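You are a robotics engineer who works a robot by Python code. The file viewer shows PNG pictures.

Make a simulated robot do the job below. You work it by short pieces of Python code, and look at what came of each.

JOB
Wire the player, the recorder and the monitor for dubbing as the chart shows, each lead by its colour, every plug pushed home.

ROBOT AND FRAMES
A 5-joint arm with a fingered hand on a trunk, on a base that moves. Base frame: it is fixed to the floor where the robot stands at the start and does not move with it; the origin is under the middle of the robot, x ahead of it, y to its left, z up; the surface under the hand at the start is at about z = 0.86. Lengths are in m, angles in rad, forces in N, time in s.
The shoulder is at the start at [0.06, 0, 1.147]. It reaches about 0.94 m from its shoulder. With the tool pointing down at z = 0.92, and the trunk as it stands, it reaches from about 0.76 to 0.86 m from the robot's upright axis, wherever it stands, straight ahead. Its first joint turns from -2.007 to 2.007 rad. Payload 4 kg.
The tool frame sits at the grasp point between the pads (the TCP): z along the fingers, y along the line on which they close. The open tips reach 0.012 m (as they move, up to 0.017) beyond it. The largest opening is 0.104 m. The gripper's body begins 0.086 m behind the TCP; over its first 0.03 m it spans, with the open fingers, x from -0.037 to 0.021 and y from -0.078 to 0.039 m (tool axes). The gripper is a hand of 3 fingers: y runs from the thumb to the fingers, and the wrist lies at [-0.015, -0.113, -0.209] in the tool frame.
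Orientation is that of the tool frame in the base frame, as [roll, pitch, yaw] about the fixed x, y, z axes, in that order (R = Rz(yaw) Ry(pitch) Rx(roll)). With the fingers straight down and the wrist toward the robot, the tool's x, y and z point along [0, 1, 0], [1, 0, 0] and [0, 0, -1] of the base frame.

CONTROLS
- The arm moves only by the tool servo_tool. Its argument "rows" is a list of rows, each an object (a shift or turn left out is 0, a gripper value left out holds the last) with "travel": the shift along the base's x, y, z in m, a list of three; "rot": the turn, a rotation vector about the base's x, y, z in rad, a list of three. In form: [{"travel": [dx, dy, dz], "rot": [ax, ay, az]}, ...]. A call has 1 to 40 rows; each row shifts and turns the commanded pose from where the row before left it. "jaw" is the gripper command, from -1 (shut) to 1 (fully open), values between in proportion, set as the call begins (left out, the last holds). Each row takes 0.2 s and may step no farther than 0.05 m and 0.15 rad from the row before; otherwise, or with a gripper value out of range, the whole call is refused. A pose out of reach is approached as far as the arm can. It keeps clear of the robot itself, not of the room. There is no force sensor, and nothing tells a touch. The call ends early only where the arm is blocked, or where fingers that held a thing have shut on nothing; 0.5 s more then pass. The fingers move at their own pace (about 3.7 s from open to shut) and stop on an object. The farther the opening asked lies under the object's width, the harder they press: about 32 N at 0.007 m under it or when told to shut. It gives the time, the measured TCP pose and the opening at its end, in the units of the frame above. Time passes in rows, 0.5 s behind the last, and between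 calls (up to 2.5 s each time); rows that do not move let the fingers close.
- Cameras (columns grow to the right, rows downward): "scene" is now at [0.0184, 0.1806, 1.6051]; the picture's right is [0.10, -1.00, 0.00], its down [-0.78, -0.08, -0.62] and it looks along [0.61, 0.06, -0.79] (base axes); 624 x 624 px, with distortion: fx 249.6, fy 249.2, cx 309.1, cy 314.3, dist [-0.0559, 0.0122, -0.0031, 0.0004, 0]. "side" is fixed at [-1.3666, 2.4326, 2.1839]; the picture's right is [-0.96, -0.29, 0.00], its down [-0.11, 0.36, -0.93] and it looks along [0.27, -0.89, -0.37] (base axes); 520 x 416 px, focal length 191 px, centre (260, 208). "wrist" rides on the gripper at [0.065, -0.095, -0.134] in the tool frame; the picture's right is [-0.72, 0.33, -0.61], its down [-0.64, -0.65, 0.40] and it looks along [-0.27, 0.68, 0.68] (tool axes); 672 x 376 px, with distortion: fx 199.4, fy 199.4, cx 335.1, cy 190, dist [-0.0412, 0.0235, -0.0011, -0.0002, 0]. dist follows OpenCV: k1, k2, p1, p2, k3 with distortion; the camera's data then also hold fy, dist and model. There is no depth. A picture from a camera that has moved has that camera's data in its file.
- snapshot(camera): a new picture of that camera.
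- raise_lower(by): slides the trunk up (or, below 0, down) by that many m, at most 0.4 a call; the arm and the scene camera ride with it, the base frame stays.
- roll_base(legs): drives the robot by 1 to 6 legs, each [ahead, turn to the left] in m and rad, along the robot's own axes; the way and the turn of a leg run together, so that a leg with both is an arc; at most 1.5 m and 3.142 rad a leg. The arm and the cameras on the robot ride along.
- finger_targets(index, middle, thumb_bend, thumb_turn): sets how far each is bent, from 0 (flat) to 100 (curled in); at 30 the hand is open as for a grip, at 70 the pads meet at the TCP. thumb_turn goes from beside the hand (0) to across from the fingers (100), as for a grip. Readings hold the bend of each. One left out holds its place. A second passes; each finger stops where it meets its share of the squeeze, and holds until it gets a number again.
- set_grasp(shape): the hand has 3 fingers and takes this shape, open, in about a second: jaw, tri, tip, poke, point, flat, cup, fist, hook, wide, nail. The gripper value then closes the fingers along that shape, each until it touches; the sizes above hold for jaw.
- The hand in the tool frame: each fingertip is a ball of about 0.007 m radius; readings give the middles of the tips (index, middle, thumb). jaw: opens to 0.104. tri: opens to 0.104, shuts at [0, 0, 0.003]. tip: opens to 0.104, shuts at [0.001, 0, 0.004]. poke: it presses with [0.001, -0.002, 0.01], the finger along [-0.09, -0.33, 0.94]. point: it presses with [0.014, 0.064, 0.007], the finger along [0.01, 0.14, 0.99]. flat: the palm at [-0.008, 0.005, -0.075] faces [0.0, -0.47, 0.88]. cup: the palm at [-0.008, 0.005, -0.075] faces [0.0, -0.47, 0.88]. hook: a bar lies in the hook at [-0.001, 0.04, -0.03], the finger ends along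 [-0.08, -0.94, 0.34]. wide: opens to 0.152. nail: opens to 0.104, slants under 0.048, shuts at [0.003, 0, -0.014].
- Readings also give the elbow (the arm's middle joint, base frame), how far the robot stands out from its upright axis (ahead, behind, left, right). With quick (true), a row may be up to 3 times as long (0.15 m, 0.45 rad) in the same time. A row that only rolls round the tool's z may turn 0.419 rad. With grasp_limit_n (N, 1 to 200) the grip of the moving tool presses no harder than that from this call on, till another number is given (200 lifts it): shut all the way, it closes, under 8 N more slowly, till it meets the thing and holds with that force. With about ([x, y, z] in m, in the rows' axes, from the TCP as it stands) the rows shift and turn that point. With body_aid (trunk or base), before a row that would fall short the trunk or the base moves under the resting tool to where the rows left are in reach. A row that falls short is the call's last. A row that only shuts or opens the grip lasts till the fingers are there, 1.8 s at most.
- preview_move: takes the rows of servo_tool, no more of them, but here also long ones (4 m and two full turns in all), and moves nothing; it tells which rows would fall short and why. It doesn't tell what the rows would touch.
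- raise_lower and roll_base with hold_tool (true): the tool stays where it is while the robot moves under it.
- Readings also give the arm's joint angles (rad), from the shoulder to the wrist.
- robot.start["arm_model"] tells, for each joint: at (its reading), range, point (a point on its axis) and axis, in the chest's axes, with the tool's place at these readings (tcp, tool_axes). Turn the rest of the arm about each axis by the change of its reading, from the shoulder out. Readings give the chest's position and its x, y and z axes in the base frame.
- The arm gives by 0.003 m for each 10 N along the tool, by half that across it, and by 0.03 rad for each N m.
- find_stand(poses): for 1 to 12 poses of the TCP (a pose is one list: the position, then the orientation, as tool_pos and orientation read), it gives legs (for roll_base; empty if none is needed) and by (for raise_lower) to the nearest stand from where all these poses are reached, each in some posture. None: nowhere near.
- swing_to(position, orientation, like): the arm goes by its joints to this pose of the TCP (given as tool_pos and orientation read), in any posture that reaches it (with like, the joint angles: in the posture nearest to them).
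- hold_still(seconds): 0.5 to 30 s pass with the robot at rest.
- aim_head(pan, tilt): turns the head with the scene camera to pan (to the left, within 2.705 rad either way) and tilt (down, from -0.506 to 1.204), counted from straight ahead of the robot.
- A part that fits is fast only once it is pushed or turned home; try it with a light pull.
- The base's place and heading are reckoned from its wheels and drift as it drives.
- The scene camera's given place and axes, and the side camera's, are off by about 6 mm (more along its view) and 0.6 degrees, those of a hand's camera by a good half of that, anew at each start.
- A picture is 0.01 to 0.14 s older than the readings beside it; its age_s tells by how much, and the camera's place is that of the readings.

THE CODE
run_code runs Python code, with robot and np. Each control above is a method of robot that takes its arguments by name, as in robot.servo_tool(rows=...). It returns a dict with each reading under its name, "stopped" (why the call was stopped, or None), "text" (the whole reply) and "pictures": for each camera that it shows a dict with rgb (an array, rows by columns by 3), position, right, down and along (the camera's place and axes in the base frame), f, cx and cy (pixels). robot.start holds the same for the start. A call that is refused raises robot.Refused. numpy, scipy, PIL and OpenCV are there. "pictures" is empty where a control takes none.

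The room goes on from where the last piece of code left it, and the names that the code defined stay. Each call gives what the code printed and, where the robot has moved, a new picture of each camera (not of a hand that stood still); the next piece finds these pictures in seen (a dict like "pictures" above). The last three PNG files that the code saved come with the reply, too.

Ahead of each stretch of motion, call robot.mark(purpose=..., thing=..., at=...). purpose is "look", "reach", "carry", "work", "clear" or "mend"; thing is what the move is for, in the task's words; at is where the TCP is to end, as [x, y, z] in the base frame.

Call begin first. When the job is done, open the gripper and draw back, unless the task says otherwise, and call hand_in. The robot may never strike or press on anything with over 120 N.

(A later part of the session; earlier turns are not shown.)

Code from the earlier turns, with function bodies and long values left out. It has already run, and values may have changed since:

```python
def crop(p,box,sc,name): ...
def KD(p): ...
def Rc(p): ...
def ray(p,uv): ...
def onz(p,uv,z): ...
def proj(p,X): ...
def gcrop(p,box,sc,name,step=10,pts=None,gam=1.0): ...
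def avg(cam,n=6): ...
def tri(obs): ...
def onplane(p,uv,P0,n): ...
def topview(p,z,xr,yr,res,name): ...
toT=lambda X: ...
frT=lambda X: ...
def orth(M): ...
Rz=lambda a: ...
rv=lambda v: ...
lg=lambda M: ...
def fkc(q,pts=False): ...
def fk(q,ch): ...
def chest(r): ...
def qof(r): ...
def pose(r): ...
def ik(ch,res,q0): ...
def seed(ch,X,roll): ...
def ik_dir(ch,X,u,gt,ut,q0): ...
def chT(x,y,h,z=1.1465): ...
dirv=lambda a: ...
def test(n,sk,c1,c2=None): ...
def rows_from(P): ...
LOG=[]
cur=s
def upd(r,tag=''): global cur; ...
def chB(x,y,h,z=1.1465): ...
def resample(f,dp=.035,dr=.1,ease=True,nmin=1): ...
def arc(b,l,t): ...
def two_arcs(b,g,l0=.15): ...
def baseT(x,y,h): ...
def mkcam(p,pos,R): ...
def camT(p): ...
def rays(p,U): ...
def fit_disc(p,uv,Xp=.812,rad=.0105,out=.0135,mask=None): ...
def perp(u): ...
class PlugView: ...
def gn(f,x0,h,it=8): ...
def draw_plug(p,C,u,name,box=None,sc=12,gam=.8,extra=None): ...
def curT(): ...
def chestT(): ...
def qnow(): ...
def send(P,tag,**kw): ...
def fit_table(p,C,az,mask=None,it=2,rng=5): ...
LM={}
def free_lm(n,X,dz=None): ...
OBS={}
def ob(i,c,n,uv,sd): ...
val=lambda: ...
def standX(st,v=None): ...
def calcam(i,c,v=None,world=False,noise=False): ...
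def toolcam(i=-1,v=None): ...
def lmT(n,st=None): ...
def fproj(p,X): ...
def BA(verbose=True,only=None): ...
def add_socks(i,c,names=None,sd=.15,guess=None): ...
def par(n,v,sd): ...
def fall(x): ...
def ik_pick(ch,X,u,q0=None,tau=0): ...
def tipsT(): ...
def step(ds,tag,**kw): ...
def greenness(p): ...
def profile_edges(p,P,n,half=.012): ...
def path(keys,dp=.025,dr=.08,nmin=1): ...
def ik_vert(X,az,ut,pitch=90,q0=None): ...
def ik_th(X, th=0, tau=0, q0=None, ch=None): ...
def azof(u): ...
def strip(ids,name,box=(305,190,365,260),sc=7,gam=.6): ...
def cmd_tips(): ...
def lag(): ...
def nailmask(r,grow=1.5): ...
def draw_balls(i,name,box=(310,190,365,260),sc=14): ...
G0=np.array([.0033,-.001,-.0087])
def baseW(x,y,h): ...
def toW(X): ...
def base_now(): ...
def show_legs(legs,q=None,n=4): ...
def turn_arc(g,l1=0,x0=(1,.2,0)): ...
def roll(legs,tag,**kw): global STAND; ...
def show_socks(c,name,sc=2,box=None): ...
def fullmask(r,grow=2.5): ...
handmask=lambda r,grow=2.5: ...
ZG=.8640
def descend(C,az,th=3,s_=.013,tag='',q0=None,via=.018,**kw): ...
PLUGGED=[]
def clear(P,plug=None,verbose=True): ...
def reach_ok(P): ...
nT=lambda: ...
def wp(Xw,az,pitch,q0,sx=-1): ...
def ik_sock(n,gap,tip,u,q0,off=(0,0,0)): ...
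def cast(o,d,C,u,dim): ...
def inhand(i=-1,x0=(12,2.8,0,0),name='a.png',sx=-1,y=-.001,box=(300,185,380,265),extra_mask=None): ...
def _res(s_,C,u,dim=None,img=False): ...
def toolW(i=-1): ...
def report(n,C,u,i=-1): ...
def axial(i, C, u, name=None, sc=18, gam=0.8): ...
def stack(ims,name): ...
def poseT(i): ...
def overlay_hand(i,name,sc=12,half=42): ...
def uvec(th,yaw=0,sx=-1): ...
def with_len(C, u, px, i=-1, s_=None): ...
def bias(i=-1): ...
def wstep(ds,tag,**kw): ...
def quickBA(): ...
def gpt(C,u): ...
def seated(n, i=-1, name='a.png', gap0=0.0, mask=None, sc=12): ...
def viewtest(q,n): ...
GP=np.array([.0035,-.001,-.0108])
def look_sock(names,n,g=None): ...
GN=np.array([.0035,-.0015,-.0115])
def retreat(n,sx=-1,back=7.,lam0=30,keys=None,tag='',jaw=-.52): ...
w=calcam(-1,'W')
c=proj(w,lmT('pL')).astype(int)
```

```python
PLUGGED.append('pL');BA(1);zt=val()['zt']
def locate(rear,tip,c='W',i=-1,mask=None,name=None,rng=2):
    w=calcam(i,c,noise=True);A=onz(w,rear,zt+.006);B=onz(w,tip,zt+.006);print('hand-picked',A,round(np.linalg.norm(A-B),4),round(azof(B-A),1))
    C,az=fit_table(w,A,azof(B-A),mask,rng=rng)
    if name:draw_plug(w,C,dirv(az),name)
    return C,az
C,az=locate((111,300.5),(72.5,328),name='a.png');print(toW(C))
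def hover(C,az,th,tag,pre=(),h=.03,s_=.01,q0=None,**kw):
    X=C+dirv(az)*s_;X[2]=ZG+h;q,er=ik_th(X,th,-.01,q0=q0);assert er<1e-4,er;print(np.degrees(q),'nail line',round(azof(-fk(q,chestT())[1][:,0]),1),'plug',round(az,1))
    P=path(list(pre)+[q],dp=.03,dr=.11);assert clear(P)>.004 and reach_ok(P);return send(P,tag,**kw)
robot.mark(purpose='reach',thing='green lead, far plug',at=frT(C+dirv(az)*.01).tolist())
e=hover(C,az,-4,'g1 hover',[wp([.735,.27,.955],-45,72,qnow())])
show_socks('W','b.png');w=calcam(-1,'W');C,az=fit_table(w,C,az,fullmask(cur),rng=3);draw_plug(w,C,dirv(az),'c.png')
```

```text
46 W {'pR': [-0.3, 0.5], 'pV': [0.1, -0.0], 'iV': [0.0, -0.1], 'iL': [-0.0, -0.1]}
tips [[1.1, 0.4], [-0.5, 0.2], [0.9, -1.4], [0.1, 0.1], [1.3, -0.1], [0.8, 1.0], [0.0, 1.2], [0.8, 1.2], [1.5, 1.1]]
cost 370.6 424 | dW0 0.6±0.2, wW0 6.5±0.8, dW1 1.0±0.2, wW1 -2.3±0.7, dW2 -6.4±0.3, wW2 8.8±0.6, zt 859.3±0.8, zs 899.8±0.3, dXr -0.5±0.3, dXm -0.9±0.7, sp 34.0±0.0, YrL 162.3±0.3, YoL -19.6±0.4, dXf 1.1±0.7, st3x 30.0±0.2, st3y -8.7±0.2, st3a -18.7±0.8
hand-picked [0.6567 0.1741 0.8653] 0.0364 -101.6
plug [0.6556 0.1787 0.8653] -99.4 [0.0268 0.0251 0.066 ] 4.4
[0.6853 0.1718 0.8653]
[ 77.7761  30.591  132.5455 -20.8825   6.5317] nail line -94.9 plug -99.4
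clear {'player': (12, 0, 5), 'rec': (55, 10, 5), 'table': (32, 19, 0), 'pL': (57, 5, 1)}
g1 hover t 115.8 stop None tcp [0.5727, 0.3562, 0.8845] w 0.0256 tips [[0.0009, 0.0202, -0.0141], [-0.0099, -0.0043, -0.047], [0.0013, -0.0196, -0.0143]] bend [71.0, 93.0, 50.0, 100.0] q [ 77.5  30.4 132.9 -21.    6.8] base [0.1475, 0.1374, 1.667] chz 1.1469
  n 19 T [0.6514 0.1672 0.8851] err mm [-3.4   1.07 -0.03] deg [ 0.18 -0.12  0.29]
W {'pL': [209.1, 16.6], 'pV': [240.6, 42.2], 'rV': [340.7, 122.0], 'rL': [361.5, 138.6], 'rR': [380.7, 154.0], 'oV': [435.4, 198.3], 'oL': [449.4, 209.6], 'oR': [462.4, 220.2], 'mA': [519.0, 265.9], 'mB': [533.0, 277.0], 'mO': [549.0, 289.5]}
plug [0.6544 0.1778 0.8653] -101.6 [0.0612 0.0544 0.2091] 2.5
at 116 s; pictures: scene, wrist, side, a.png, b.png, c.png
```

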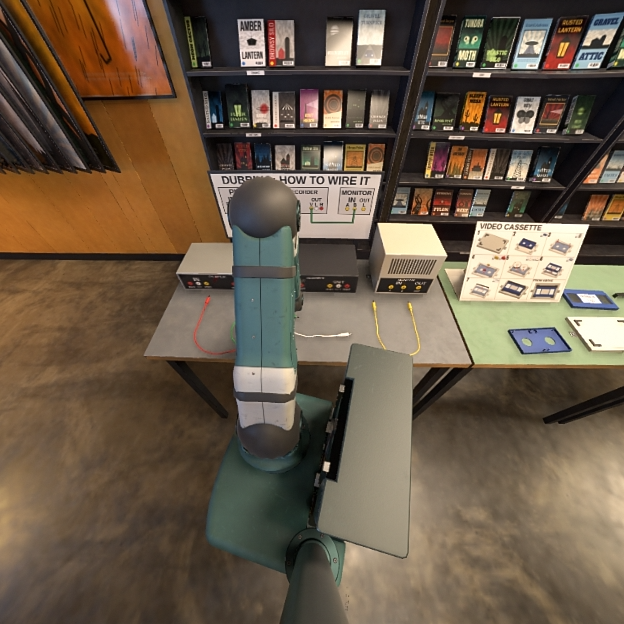

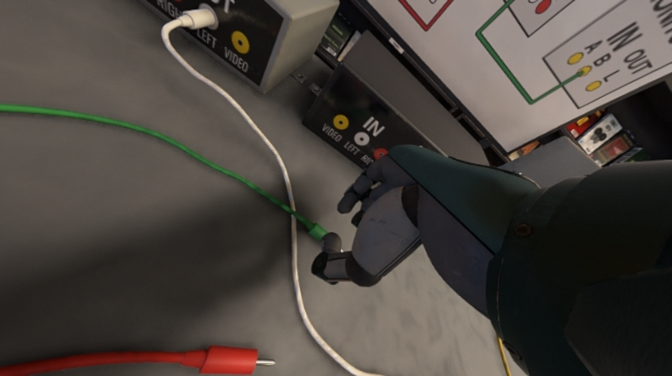

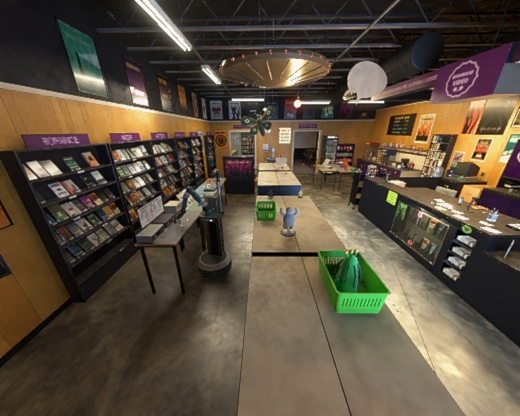

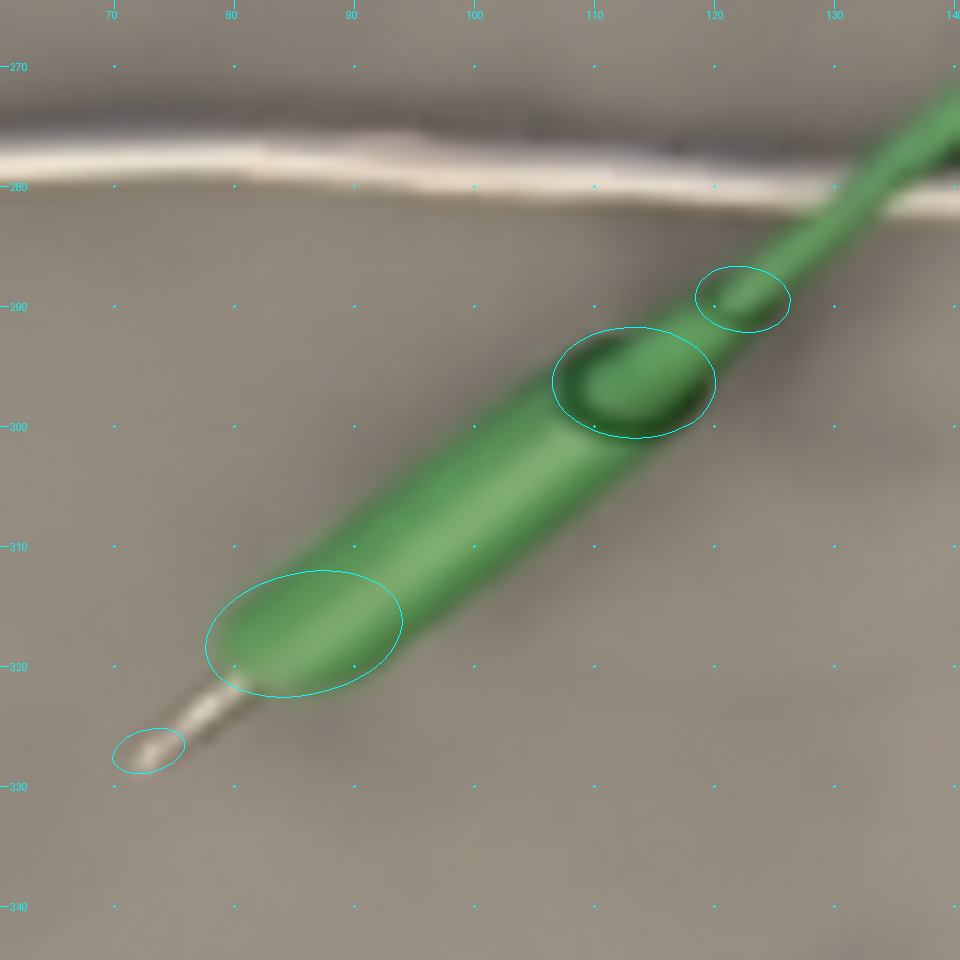

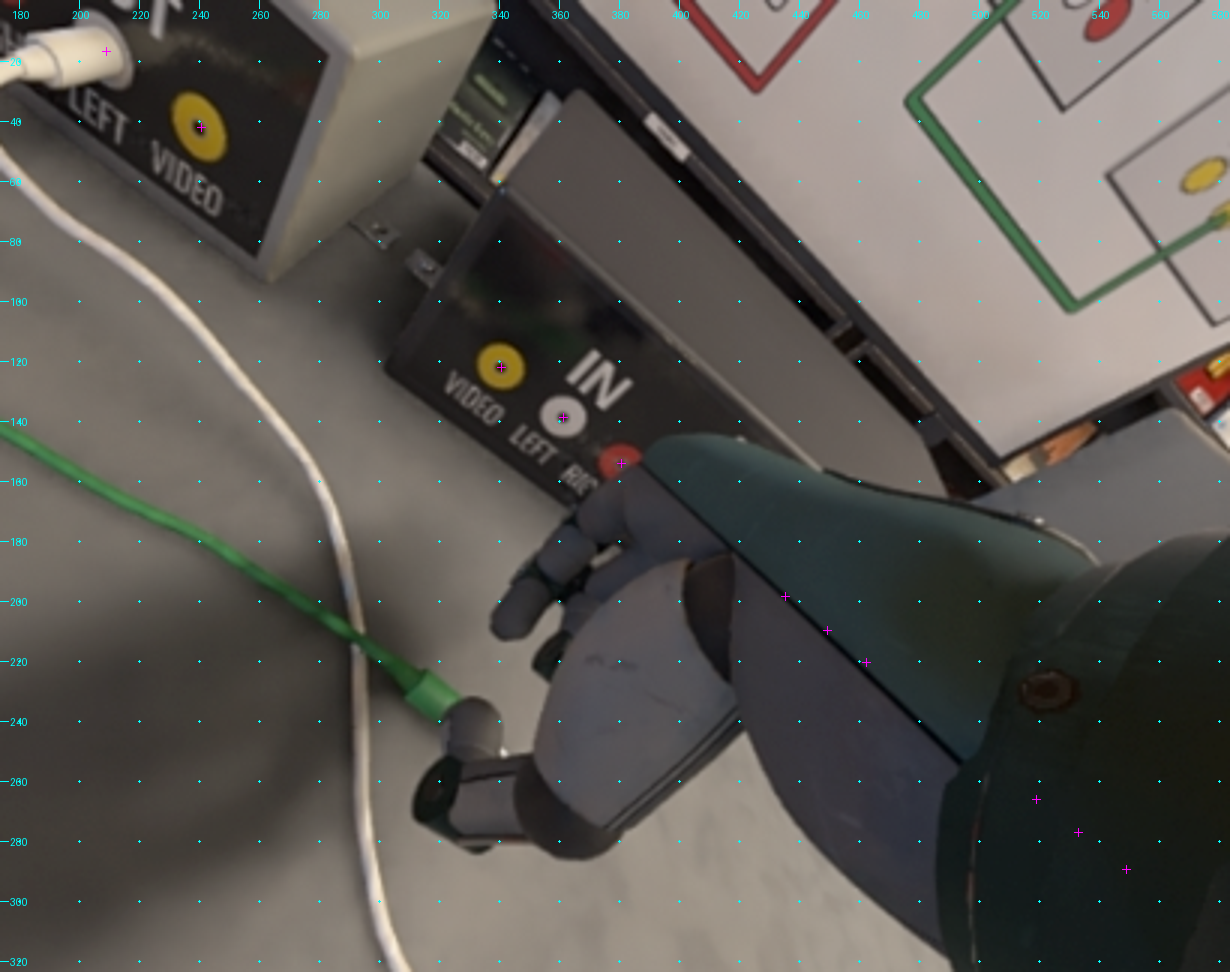

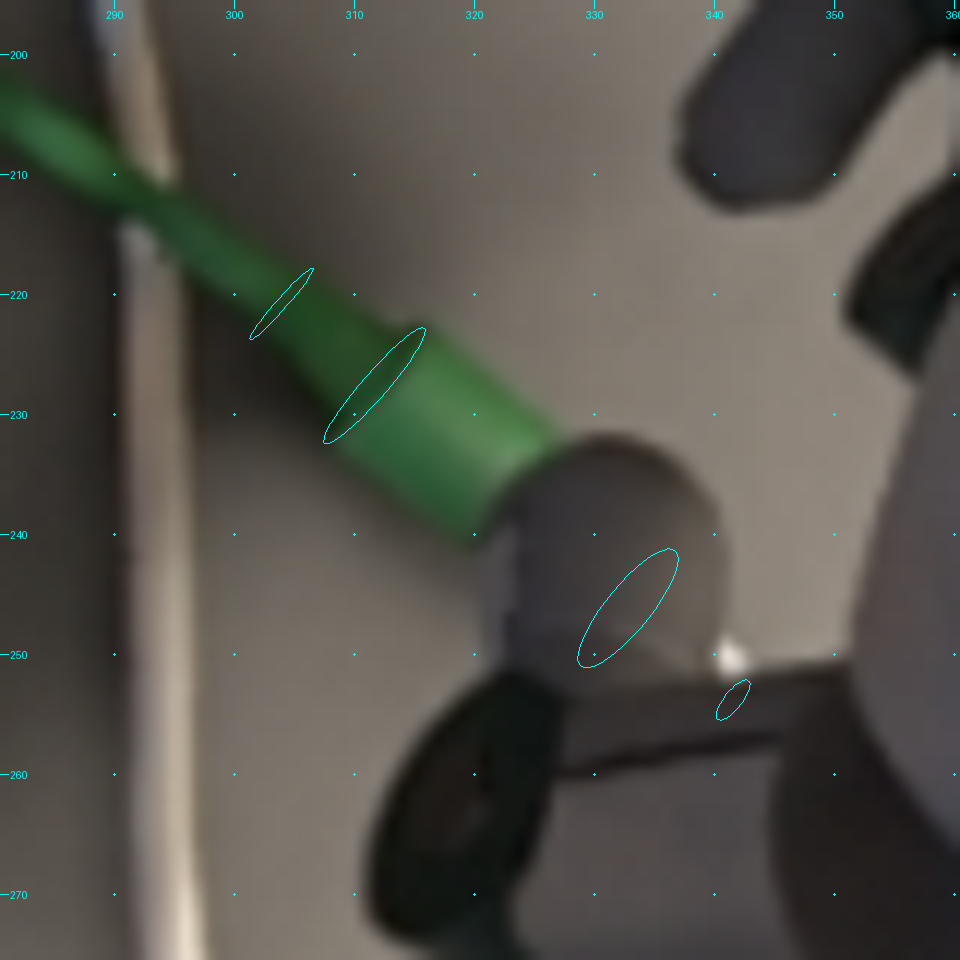

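```python
import inspect
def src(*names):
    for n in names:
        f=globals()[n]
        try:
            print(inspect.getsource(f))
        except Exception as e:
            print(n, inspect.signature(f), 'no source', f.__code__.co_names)
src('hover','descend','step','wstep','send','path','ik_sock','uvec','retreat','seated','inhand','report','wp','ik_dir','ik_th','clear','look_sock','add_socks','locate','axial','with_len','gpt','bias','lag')
```

```text
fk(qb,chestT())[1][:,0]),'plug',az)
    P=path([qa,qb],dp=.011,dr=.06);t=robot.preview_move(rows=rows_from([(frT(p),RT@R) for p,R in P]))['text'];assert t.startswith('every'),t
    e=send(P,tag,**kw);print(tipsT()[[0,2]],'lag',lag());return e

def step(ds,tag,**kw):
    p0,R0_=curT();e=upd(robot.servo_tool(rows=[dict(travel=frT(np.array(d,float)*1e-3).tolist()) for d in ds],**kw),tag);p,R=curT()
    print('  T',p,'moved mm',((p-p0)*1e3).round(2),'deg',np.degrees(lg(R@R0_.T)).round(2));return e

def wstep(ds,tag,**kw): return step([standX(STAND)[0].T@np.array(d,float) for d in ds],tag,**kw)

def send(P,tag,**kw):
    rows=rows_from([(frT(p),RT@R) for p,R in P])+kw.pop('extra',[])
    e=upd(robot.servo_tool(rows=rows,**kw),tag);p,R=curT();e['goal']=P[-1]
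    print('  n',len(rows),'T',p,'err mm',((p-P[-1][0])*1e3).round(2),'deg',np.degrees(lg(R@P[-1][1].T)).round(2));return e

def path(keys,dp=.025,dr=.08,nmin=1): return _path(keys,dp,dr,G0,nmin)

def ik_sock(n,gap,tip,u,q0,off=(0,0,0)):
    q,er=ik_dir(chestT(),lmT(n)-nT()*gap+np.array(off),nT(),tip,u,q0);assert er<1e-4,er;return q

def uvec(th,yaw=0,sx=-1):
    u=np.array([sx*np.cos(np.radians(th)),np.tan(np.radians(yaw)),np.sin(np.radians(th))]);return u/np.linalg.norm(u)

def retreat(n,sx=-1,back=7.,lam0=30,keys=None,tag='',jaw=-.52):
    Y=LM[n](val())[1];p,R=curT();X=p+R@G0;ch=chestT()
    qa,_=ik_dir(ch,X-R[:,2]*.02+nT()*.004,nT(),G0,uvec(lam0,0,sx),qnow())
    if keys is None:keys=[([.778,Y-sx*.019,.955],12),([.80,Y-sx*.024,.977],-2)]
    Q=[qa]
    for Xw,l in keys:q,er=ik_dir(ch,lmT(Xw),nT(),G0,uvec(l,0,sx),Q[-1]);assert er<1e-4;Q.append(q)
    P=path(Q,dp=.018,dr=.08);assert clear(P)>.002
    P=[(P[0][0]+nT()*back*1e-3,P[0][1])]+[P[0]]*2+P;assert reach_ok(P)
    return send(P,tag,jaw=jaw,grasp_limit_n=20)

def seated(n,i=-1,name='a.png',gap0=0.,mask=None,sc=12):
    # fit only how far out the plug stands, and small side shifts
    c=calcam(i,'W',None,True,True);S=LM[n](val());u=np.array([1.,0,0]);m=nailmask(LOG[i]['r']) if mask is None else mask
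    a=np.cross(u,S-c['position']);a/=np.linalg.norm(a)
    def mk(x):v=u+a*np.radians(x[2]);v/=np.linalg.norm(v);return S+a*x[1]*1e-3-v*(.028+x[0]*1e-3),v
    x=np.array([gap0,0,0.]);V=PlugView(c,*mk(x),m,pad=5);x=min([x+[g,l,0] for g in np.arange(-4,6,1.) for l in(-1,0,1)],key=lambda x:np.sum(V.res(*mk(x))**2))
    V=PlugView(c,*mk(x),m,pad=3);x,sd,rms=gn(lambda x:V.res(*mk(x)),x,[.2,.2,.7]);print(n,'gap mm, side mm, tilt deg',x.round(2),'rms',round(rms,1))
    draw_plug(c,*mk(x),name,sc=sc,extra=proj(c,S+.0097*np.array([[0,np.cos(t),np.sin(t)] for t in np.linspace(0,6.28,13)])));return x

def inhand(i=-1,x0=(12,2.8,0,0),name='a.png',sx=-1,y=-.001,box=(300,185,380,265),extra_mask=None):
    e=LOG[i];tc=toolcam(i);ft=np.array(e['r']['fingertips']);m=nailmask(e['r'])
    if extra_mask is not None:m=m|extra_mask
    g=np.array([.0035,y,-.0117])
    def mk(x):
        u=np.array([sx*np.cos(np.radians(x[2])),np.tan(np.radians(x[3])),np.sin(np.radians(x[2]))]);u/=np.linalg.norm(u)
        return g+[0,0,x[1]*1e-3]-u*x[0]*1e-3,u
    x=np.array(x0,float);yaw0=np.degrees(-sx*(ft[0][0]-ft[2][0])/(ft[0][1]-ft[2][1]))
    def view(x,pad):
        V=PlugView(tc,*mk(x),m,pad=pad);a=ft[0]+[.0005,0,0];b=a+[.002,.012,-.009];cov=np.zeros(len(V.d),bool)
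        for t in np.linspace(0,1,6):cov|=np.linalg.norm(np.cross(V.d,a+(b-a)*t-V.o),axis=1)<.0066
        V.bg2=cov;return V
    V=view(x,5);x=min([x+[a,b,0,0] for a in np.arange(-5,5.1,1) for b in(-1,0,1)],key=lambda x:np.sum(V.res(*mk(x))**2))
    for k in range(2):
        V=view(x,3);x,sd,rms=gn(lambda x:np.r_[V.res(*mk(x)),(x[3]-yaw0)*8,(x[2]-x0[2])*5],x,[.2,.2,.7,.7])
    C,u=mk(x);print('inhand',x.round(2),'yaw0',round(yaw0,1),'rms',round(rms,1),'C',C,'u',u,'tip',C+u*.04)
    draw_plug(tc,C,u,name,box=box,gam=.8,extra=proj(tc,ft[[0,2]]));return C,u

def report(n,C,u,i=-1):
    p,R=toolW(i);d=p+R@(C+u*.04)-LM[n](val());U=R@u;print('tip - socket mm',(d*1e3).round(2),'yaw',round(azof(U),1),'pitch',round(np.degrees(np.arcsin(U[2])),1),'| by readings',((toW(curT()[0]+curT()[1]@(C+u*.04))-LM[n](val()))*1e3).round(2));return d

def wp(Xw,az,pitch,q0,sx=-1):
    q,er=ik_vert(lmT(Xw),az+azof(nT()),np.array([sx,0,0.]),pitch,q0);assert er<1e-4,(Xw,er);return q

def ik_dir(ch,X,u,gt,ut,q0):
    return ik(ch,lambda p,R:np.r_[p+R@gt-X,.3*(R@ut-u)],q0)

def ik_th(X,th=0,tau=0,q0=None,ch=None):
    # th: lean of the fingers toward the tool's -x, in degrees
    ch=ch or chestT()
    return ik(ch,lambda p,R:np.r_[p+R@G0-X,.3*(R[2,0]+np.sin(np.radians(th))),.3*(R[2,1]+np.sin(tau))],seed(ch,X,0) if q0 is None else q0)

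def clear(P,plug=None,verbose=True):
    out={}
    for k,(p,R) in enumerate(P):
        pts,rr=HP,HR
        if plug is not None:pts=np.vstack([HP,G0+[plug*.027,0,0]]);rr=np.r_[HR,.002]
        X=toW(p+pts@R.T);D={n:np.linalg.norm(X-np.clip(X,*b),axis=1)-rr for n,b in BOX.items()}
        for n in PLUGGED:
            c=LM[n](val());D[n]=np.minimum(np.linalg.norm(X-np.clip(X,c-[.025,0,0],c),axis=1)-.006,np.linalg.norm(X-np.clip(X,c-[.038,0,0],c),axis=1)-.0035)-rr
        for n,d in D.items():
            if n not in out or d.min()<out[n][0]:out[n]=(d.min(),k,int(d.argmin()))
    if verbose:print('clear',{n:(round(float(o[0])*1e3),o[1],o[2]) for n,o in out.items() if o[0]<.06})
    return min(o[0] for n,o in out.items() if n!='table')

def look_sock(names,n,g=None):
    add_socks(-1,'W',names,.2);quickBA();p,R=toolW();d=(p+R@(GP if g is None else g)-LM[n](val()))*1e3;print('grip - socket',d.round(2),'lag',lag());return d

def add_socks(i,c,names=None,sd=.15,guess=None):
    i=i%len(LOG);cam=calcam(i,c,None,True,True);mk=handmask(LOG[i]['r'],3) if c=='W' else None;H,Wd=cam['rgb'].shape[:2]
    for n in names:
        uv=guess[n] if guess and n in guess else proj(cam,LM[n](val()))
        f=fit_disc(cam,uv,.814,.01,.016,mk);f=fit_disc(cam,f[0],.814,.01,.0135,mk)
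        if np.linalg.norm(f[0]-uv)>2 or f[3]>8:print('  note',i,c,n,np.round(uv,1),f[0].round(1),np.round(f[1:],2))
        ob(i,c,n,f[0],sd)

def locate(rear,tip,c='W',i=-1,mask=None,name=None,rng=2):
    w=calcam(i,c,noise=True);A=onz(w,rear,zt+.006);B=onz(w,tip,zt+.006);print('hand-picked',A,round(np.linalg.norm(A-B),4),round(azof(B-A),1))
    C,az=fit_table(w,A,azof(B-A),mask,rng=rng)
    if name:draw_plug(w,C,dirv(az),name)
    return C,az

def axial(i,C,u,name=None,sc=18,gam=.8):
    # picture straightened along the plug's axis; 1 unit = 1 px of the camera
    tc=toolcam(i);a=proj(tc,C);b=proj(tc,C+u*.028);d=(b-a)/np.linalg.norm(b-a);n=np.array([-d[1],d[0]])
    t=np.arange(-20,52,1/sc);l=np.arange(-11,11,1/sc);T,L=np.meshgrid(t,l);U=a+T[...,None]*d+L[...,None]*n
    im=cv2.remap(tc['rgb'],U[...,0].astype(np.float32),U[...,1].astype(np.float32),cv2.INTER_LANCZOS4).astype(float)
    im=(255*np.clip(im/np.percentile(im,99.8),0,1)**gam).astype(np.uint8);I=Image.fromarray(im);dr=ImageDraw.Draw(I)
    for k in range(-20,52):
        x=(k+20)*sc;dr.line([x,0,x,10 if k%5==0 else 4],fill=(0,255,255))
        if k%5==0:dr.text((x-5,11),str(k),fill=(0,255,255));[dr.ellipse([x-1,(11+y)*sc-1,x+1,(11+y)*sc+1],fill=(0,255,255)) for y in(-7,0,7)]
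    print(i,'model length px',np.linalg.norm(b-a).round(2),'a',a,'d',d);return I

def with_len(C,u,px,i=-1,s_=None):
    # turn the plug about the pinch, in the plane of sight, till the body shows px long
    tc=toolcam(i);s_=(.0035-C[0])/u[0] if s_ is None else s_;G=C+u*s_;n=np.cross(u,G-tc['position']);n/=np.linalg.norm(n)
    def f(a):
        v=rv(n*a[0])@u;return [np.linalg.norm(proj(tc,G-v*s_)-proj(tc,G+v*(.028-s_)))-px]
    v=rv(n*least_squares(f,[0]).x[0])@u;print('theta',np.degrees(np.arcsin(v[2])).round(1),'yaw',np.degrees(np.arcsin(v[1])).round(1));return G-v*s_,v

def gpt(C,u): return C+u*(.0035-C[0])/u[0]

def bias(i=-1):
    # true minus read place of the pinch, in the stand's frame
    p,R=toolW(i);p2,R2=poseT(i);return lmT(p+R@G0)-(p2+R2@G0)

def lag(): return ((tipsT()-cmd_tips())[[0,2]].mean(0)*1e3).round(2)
at 116 s; pictures: none, as the robot has not moved
```

```python
from PIL import Image
Image.fromarray(seen['wrist']['rgb']).resize((1344,752),Image.LANCZOS).save('a.png')
Image.fromarray(seen['scene']['rgb']).resize((1248,1248),Image.LANCZOS).save('b.png')
print(np.degrees(qnow()).round(1), curT())
```

```text
[ 77.6  30.3 133.3 -21.5   6.5] (array([0.6514, 0.1672, 0.8851]), array([[ 0.0805,  0.9966,  0.0177],
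       [ 0.9941, -0.0816,  0.0719],
       [ 0.0731,  0.0119, -0.9973]]))
at 116 s; pictures: a.png, b.png
```

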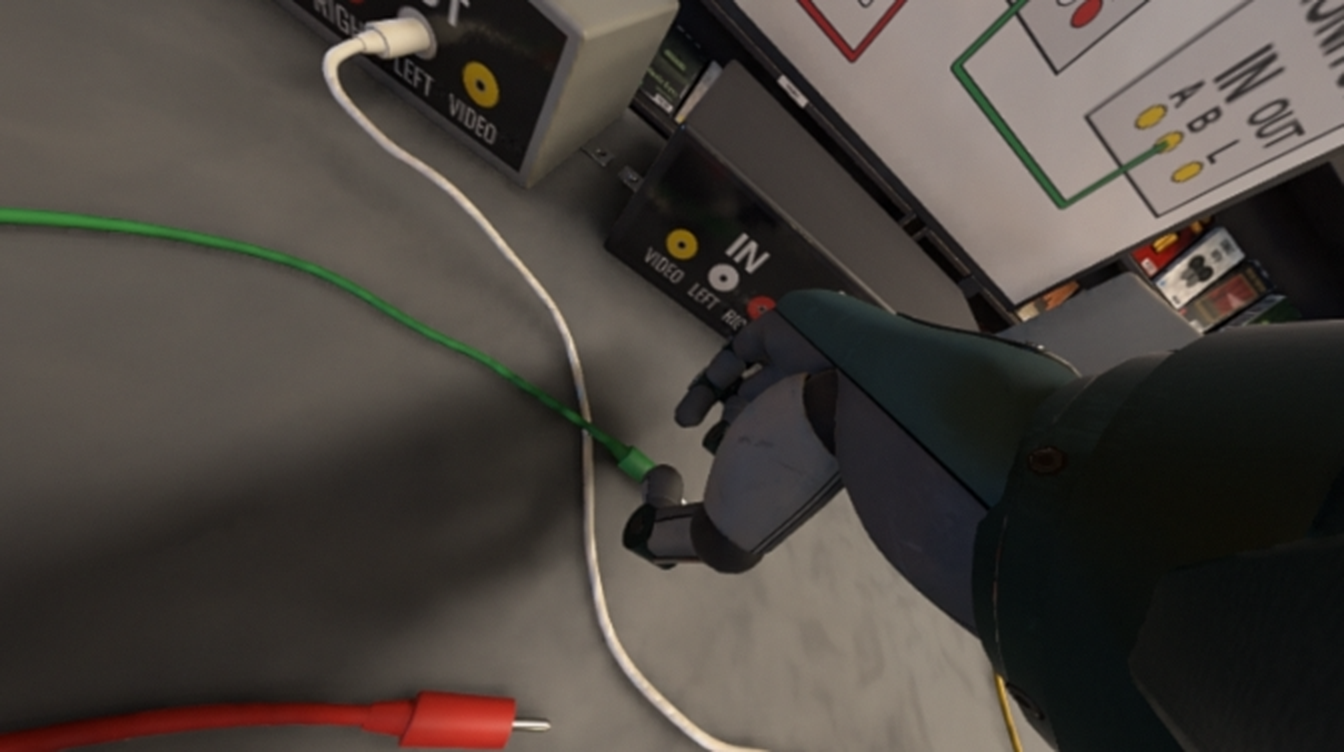

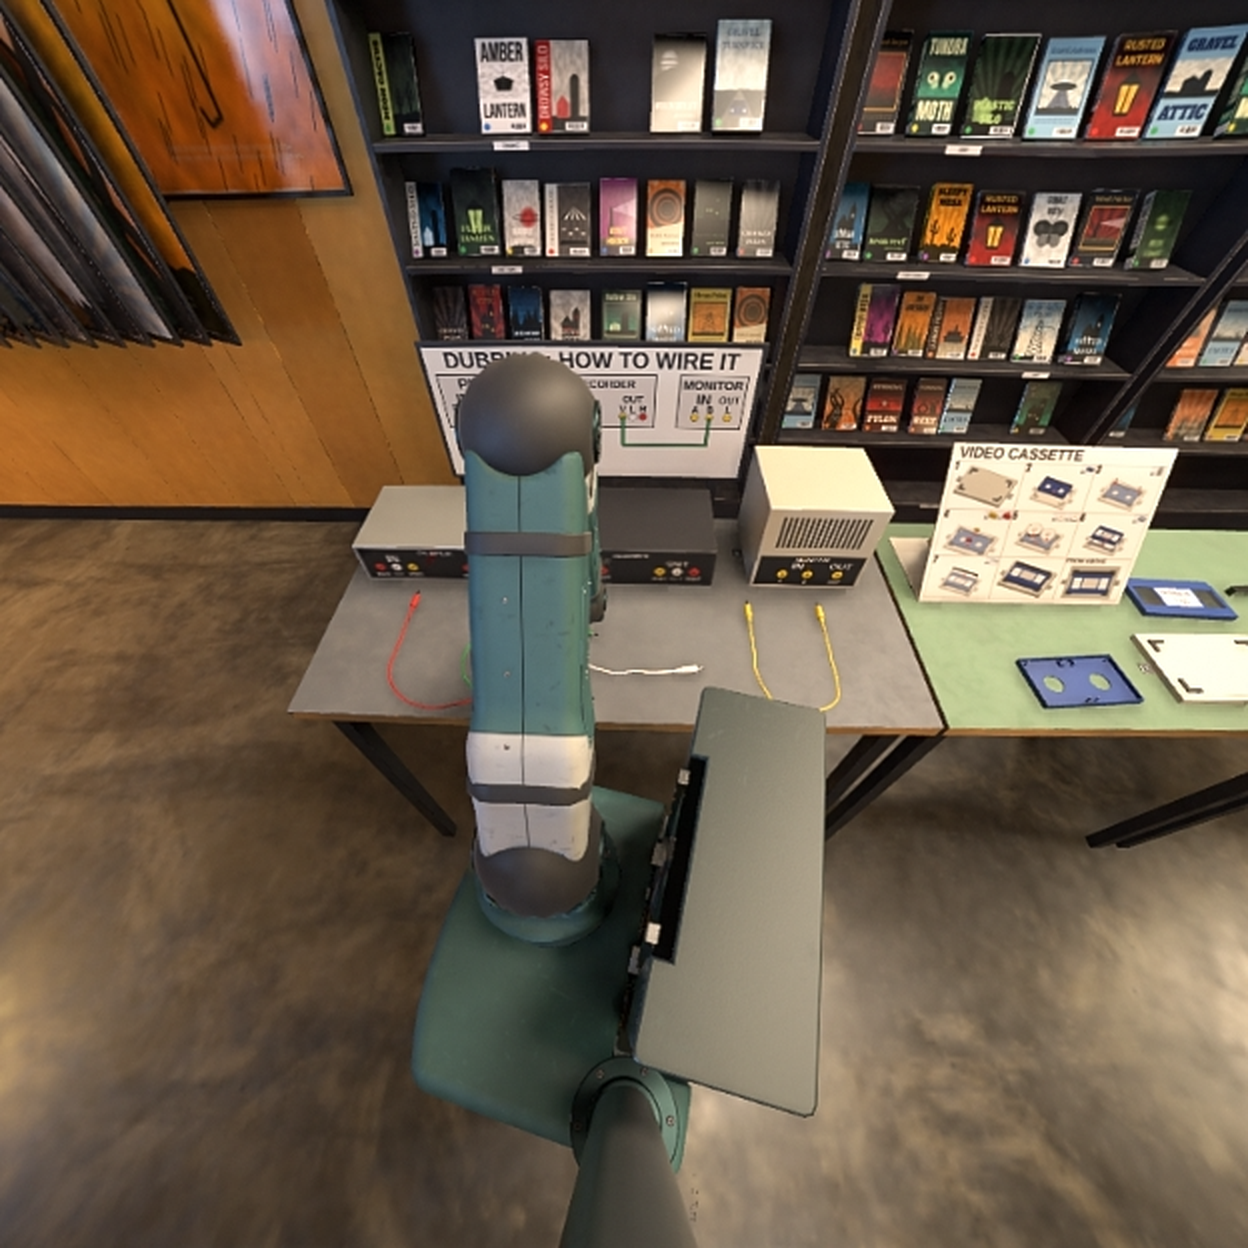

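```python
add_socks(47,'W',['pV','rV','rL'],.2);BA(1)
print('bias',bias()*1e3)
for i in range(25,47):
    e=LOG[i];p,R=poseT(i)
    try:
        pw,Rw=toolW(i);d=(pw+Rw@G0-LM['pL'](val()))*1e3;n=Rw.T@np.array([1.,0,0])
        print(i,e['tag'],d.round(1),'lam',np.degrees(np.arcsin(n[2])).round(1),'yaw',np.degrees(np.arcsin(n[1])).round(1),'open',e['r'].get('gripper_width',None), np.degrees(e['r']['joints']).round(0) if 'joints' in e['r'] else '')
    except Exception as ex: print(i,e['tag'],ex)
print(LOG[-1]['r'].keys())
print(C,az,GP,GN)
```

```text
47 W {'pV': [0.1, -0.1], 'rV': [0.0, 0.1], 'rL': [-0.1, -0.0]}
tips [[1.0, 0.5], [-0.6, 0.2], [0.9, -1.3], [0.1, 0.2], [1.2, 0.0], [0.7, 1.1], [-0.0, 1.3], [0.8, 1.3], [1.4, 1.2]]
cost 372.4 430 | dW0 0.6±0.2, wW0 6.3±0.8, dW1 0.9±0.2, wW1 -2.3±0.7, dW2 -6.4±0.3, wW2 9.0±0.6, zt 859.3±0.8, zs 899.8±0.2, dXr -0.4±0.3, dXm -0.7±0.7, sp 34.0±0.0, YrL 162.3±0.2, YoL -19.6±0.4, dXf 1.1±0.7, st3x 30.1±0.2, st3y -8.8±0.2, st3a -18.5±0.8
bias [ 0.1202 -0.1554  0.0871]
25 w1 down [ -64.6 -394.4  -34.7] lam -0.2 yaw 75.2 open 0.0273 
26 w1 shut [ -64.1 -393.6  -36.2] lam -0.2 yaw 75.1 open 0.0073 
27 w1 carry [-51.8  -1.2   0.6] lam -0.0 yaw -0.6 open 0.0058 
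28 w1 near [-28.5  -5.3  -6.6] lam 8.7 yaw 1.3 open 0.0058 
29 w1 start [-24.8  -5.4  -5.1] lam 8.8 yaw 1.3 open 0.006 
30 w1 start2 [-22.8  -4.6  -7.6] lam 8.7 yaw 1.3 open 0.0063 
31 w1 straighten [-22.3  -2.7  -1.3] lam 12.0 yaw 0.7 open 0.0062 
32 w1 push [-17.4  -1.2  -2. ] lam 22.9 yaw 2.1 open 0.0054 
33 w1 home [-10.4   0.7   0.7] lam 34.3 yaw 1.8 open 0.0063 
34 w1 back [-32.9  -2.7  -1.9] lam 31.8 yaw 0.3 open 0.0166 
35 w1 neck [-35.1  -2.7  -2.8] lam 31.7 yaw 0.2 open 0.0063 
36 w1 press [-32.9  -3.6  -2.2] lam 31.8 yaw 0.2 open 0.0031 
37 w1 open [-33.1  -3.4  -1.7] lam 31.8 yaw 0.3 open 0.024 
38 w1 clear [-14.7  23.7  76.5] lam -2.1 yaw 0.2 open 0.024 
39 w1 regrip [-21.   -2.1  -1.3] lam 22.1 yaw 0.9 open 0.024 
40 w1 light [-21.3  -1.1  -2.4] lam 22.0 yaw 0.9 open 0.0082 
41 w1 pull [-24.3  -1.2  -2.3] lam 22.0 yaw 0.8 open 0.0083 
42 w1 neck2 [-38.1  -1.2  -1.3] lam 35.9 yaw -0.1 open 0.0054 
43 w1 wiggle [-34.   -1.3  -1.5] lam 35.9 yaw -0.1 open 0.0042 
44 w1 firm [-31.2  -1.   -2.3] lam 35.8 yaw -0.0 open 0.0042 
45 w1 firm2 [-30.4  -0.3  -2.2] lam 35.8 yaw -0.3 open 0.0045 
46 w1 clear2 [-12.3  21.3  76.8] lam -1.8 yaw 0.0 open 0.0256 
dict_keys(['stopped', 'text', 'time', 'tool_pos', 'orientation', 'gripper_width', 'shape', 'bend', 'fingertips', 'joint angles', 'elbow', "joints allow a turn about the tool's z of", 'trunk travel left (down, up)', 'robot x, y, heading', 'stands out', 'chest position', 'chest axes', 'head pan, tilt', 'pictures'])
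[0.6544 0.1778 0.8653] -101.63315083985104 [ 0.0035 -0.001  -0.0108] [ 0.0035 -0.0015 -0.0115]
at 116 s; pictures: none, as the robot has not moved
```

```python
w=calcam(-1,'W',noise=True)
draw_plug(w,C,dirv(az),'a.png')
draw_plug(w,C+[-.0003,0,0],dirv(-98.5),'b.png')
```

```text
at 116 s; pictures: a.png, b.png
```

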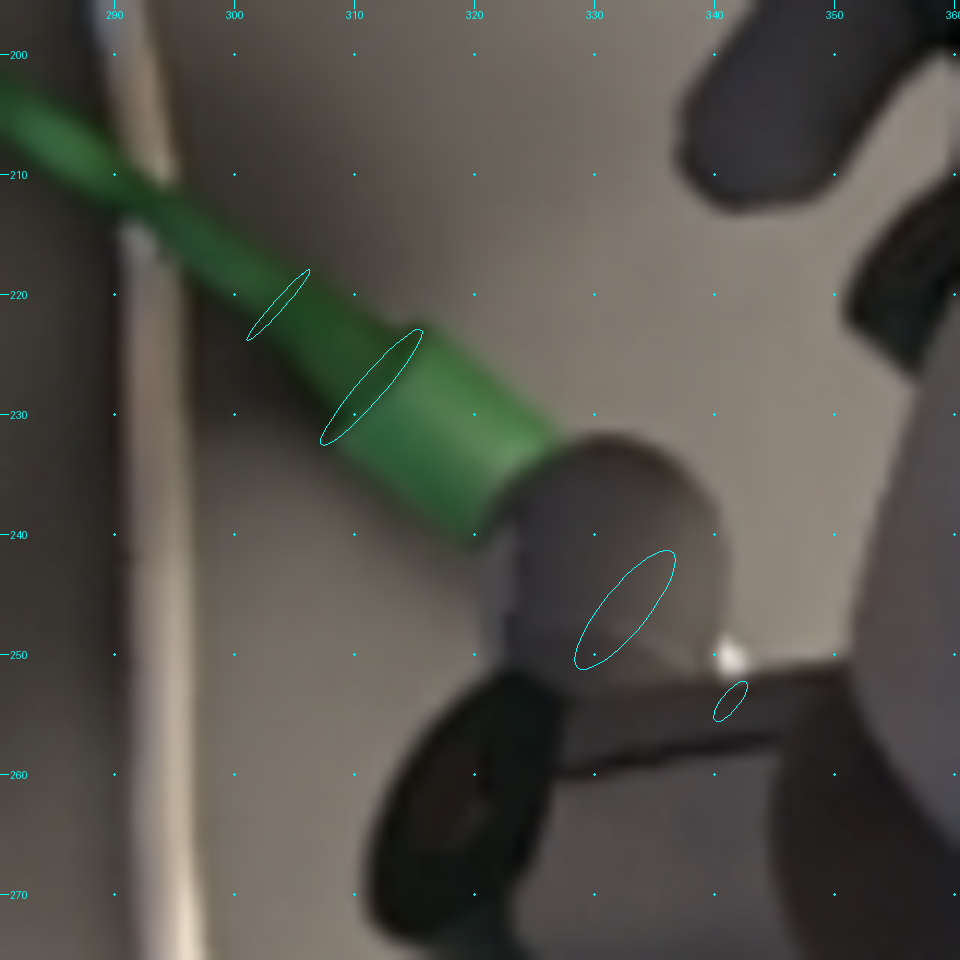

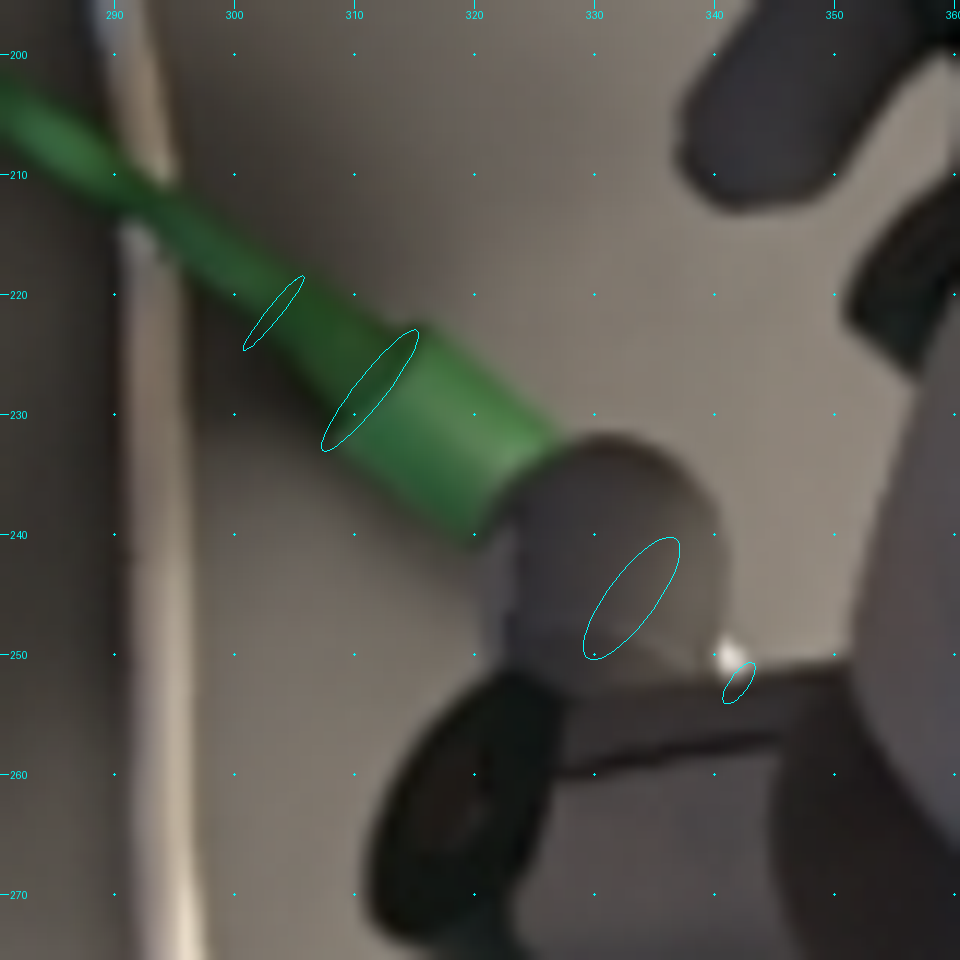

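```python
az=-98.;C=C+[-.0003,0,0]
descend(C,az,th=-1,s_=.0095,tag='g1 down')
w=calcam(-1,'W');draw_plug(w,C,dirv(az),'a.png')
```

```text
[ 77.5238  35.7591 131.3893 -24.7424   1.6362] nail line -90.8028652555745 plug -98.0
g1 down t 117.1 stop None tcp [0.5752, 0.3541, 0.8556] w 0.0256 tips [[0.0009, 0.0202, -0.0141], [-0.0099, -0.0043, -0.047], [0.0013, -0.0196, -0.0143]] bend [71.0, 93.0, 50.0, 100.0] q [ 77.5  35.8 130.9 -24.    1.9] base [0.1475, 0.1374, 1.667] chz 1.1469
  n 4 T [0.6547 0.1641 0.8558] err mm [ 0.91 -1.14  0.56] deg [0.19 0.25 0.01]
[[0.6748 0.1645 0.87  ]
 [0.635  0.1654 0.87  ]] lag [-0.48 -2.32  1.23]
at 117 s; pictures: scene, wrist, side, a.png
```

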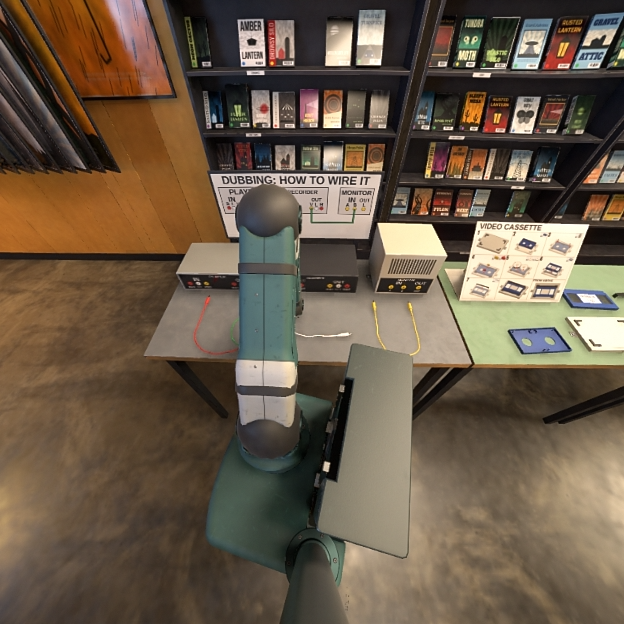

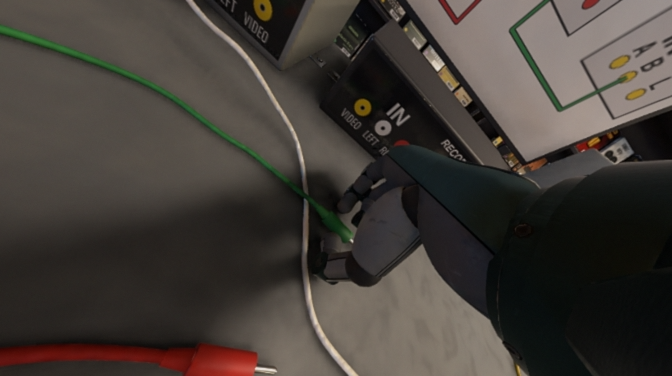

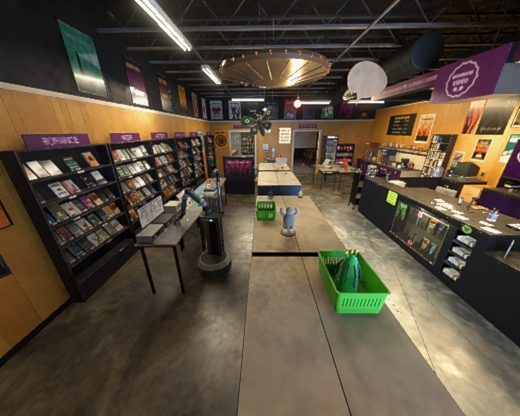

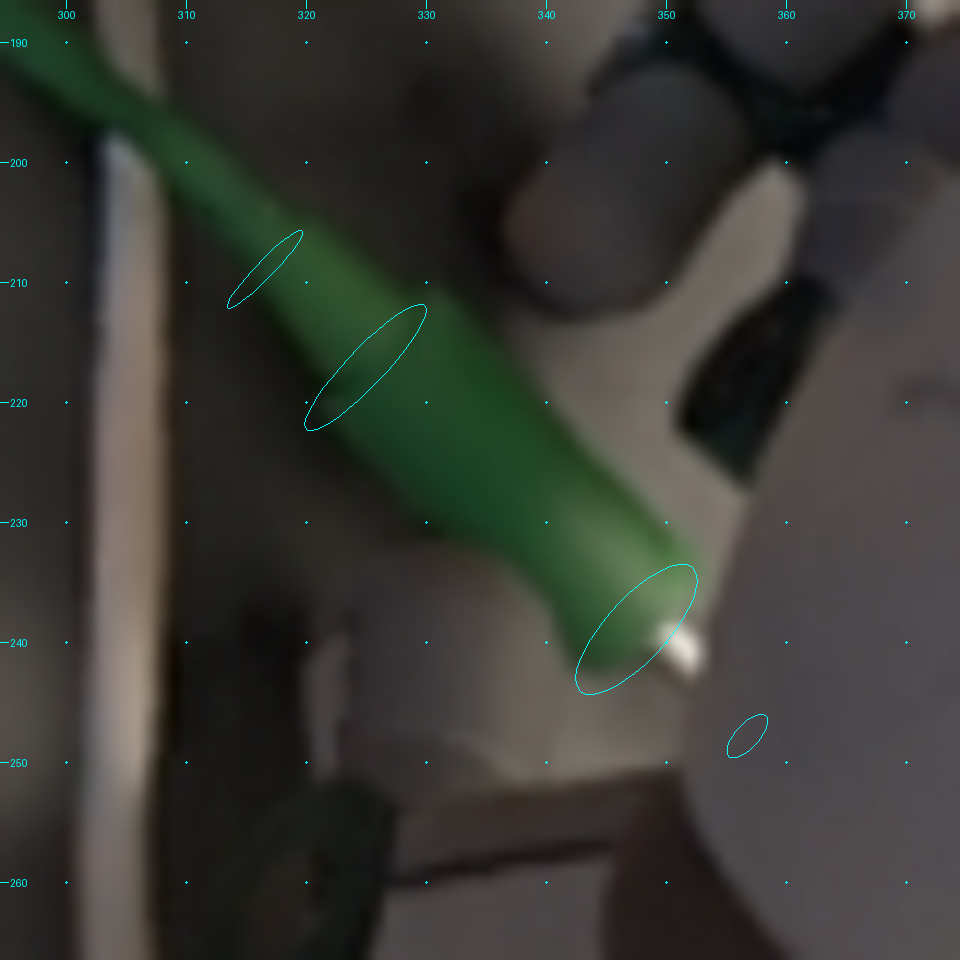

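```python
step([[-.3,1.8,-1.4]]+[[0,0,0]]*4,'g1 shut',jaw=-1,grasp_limit_n=5);print(lag())
Ch,uh=inhand(x0=(10,2.8,0,0))
```

```text
g1 shut t 118.6 stop None tcp [0.5753, 0.3546, 0.8537] w 0.007 tips [[0.0023, 0.009, -0.0143], [-0.0091, -0.0045, -0.0508], [0.003, -0.012, -0.0151]] bend [75.0, 96.0, 50.0, 100.0] q [ 77.4  36.  131.  -24.4   2. ] base [0.1475, 0.1374, 1.667] chz 1.1469
  T [0.6537 0.1656 0.8537] moved mm [-0.97  1.5  -2.12] deg [-0.05 -0.02 -0.08]
[-0.82 -1.57  0.94]
inhand [ 9.88 -0.97 -1.31 -3.23] yaw0 -1.9 rms 3.6 C [ 0.0134 -0.0004 -0.0124] u [-0.9982 -0.0563 -0.0228] tip [-0.0266 -0.0027 -0.0134]
at 119 s; pictures: scene, wrist, side, a.png
```

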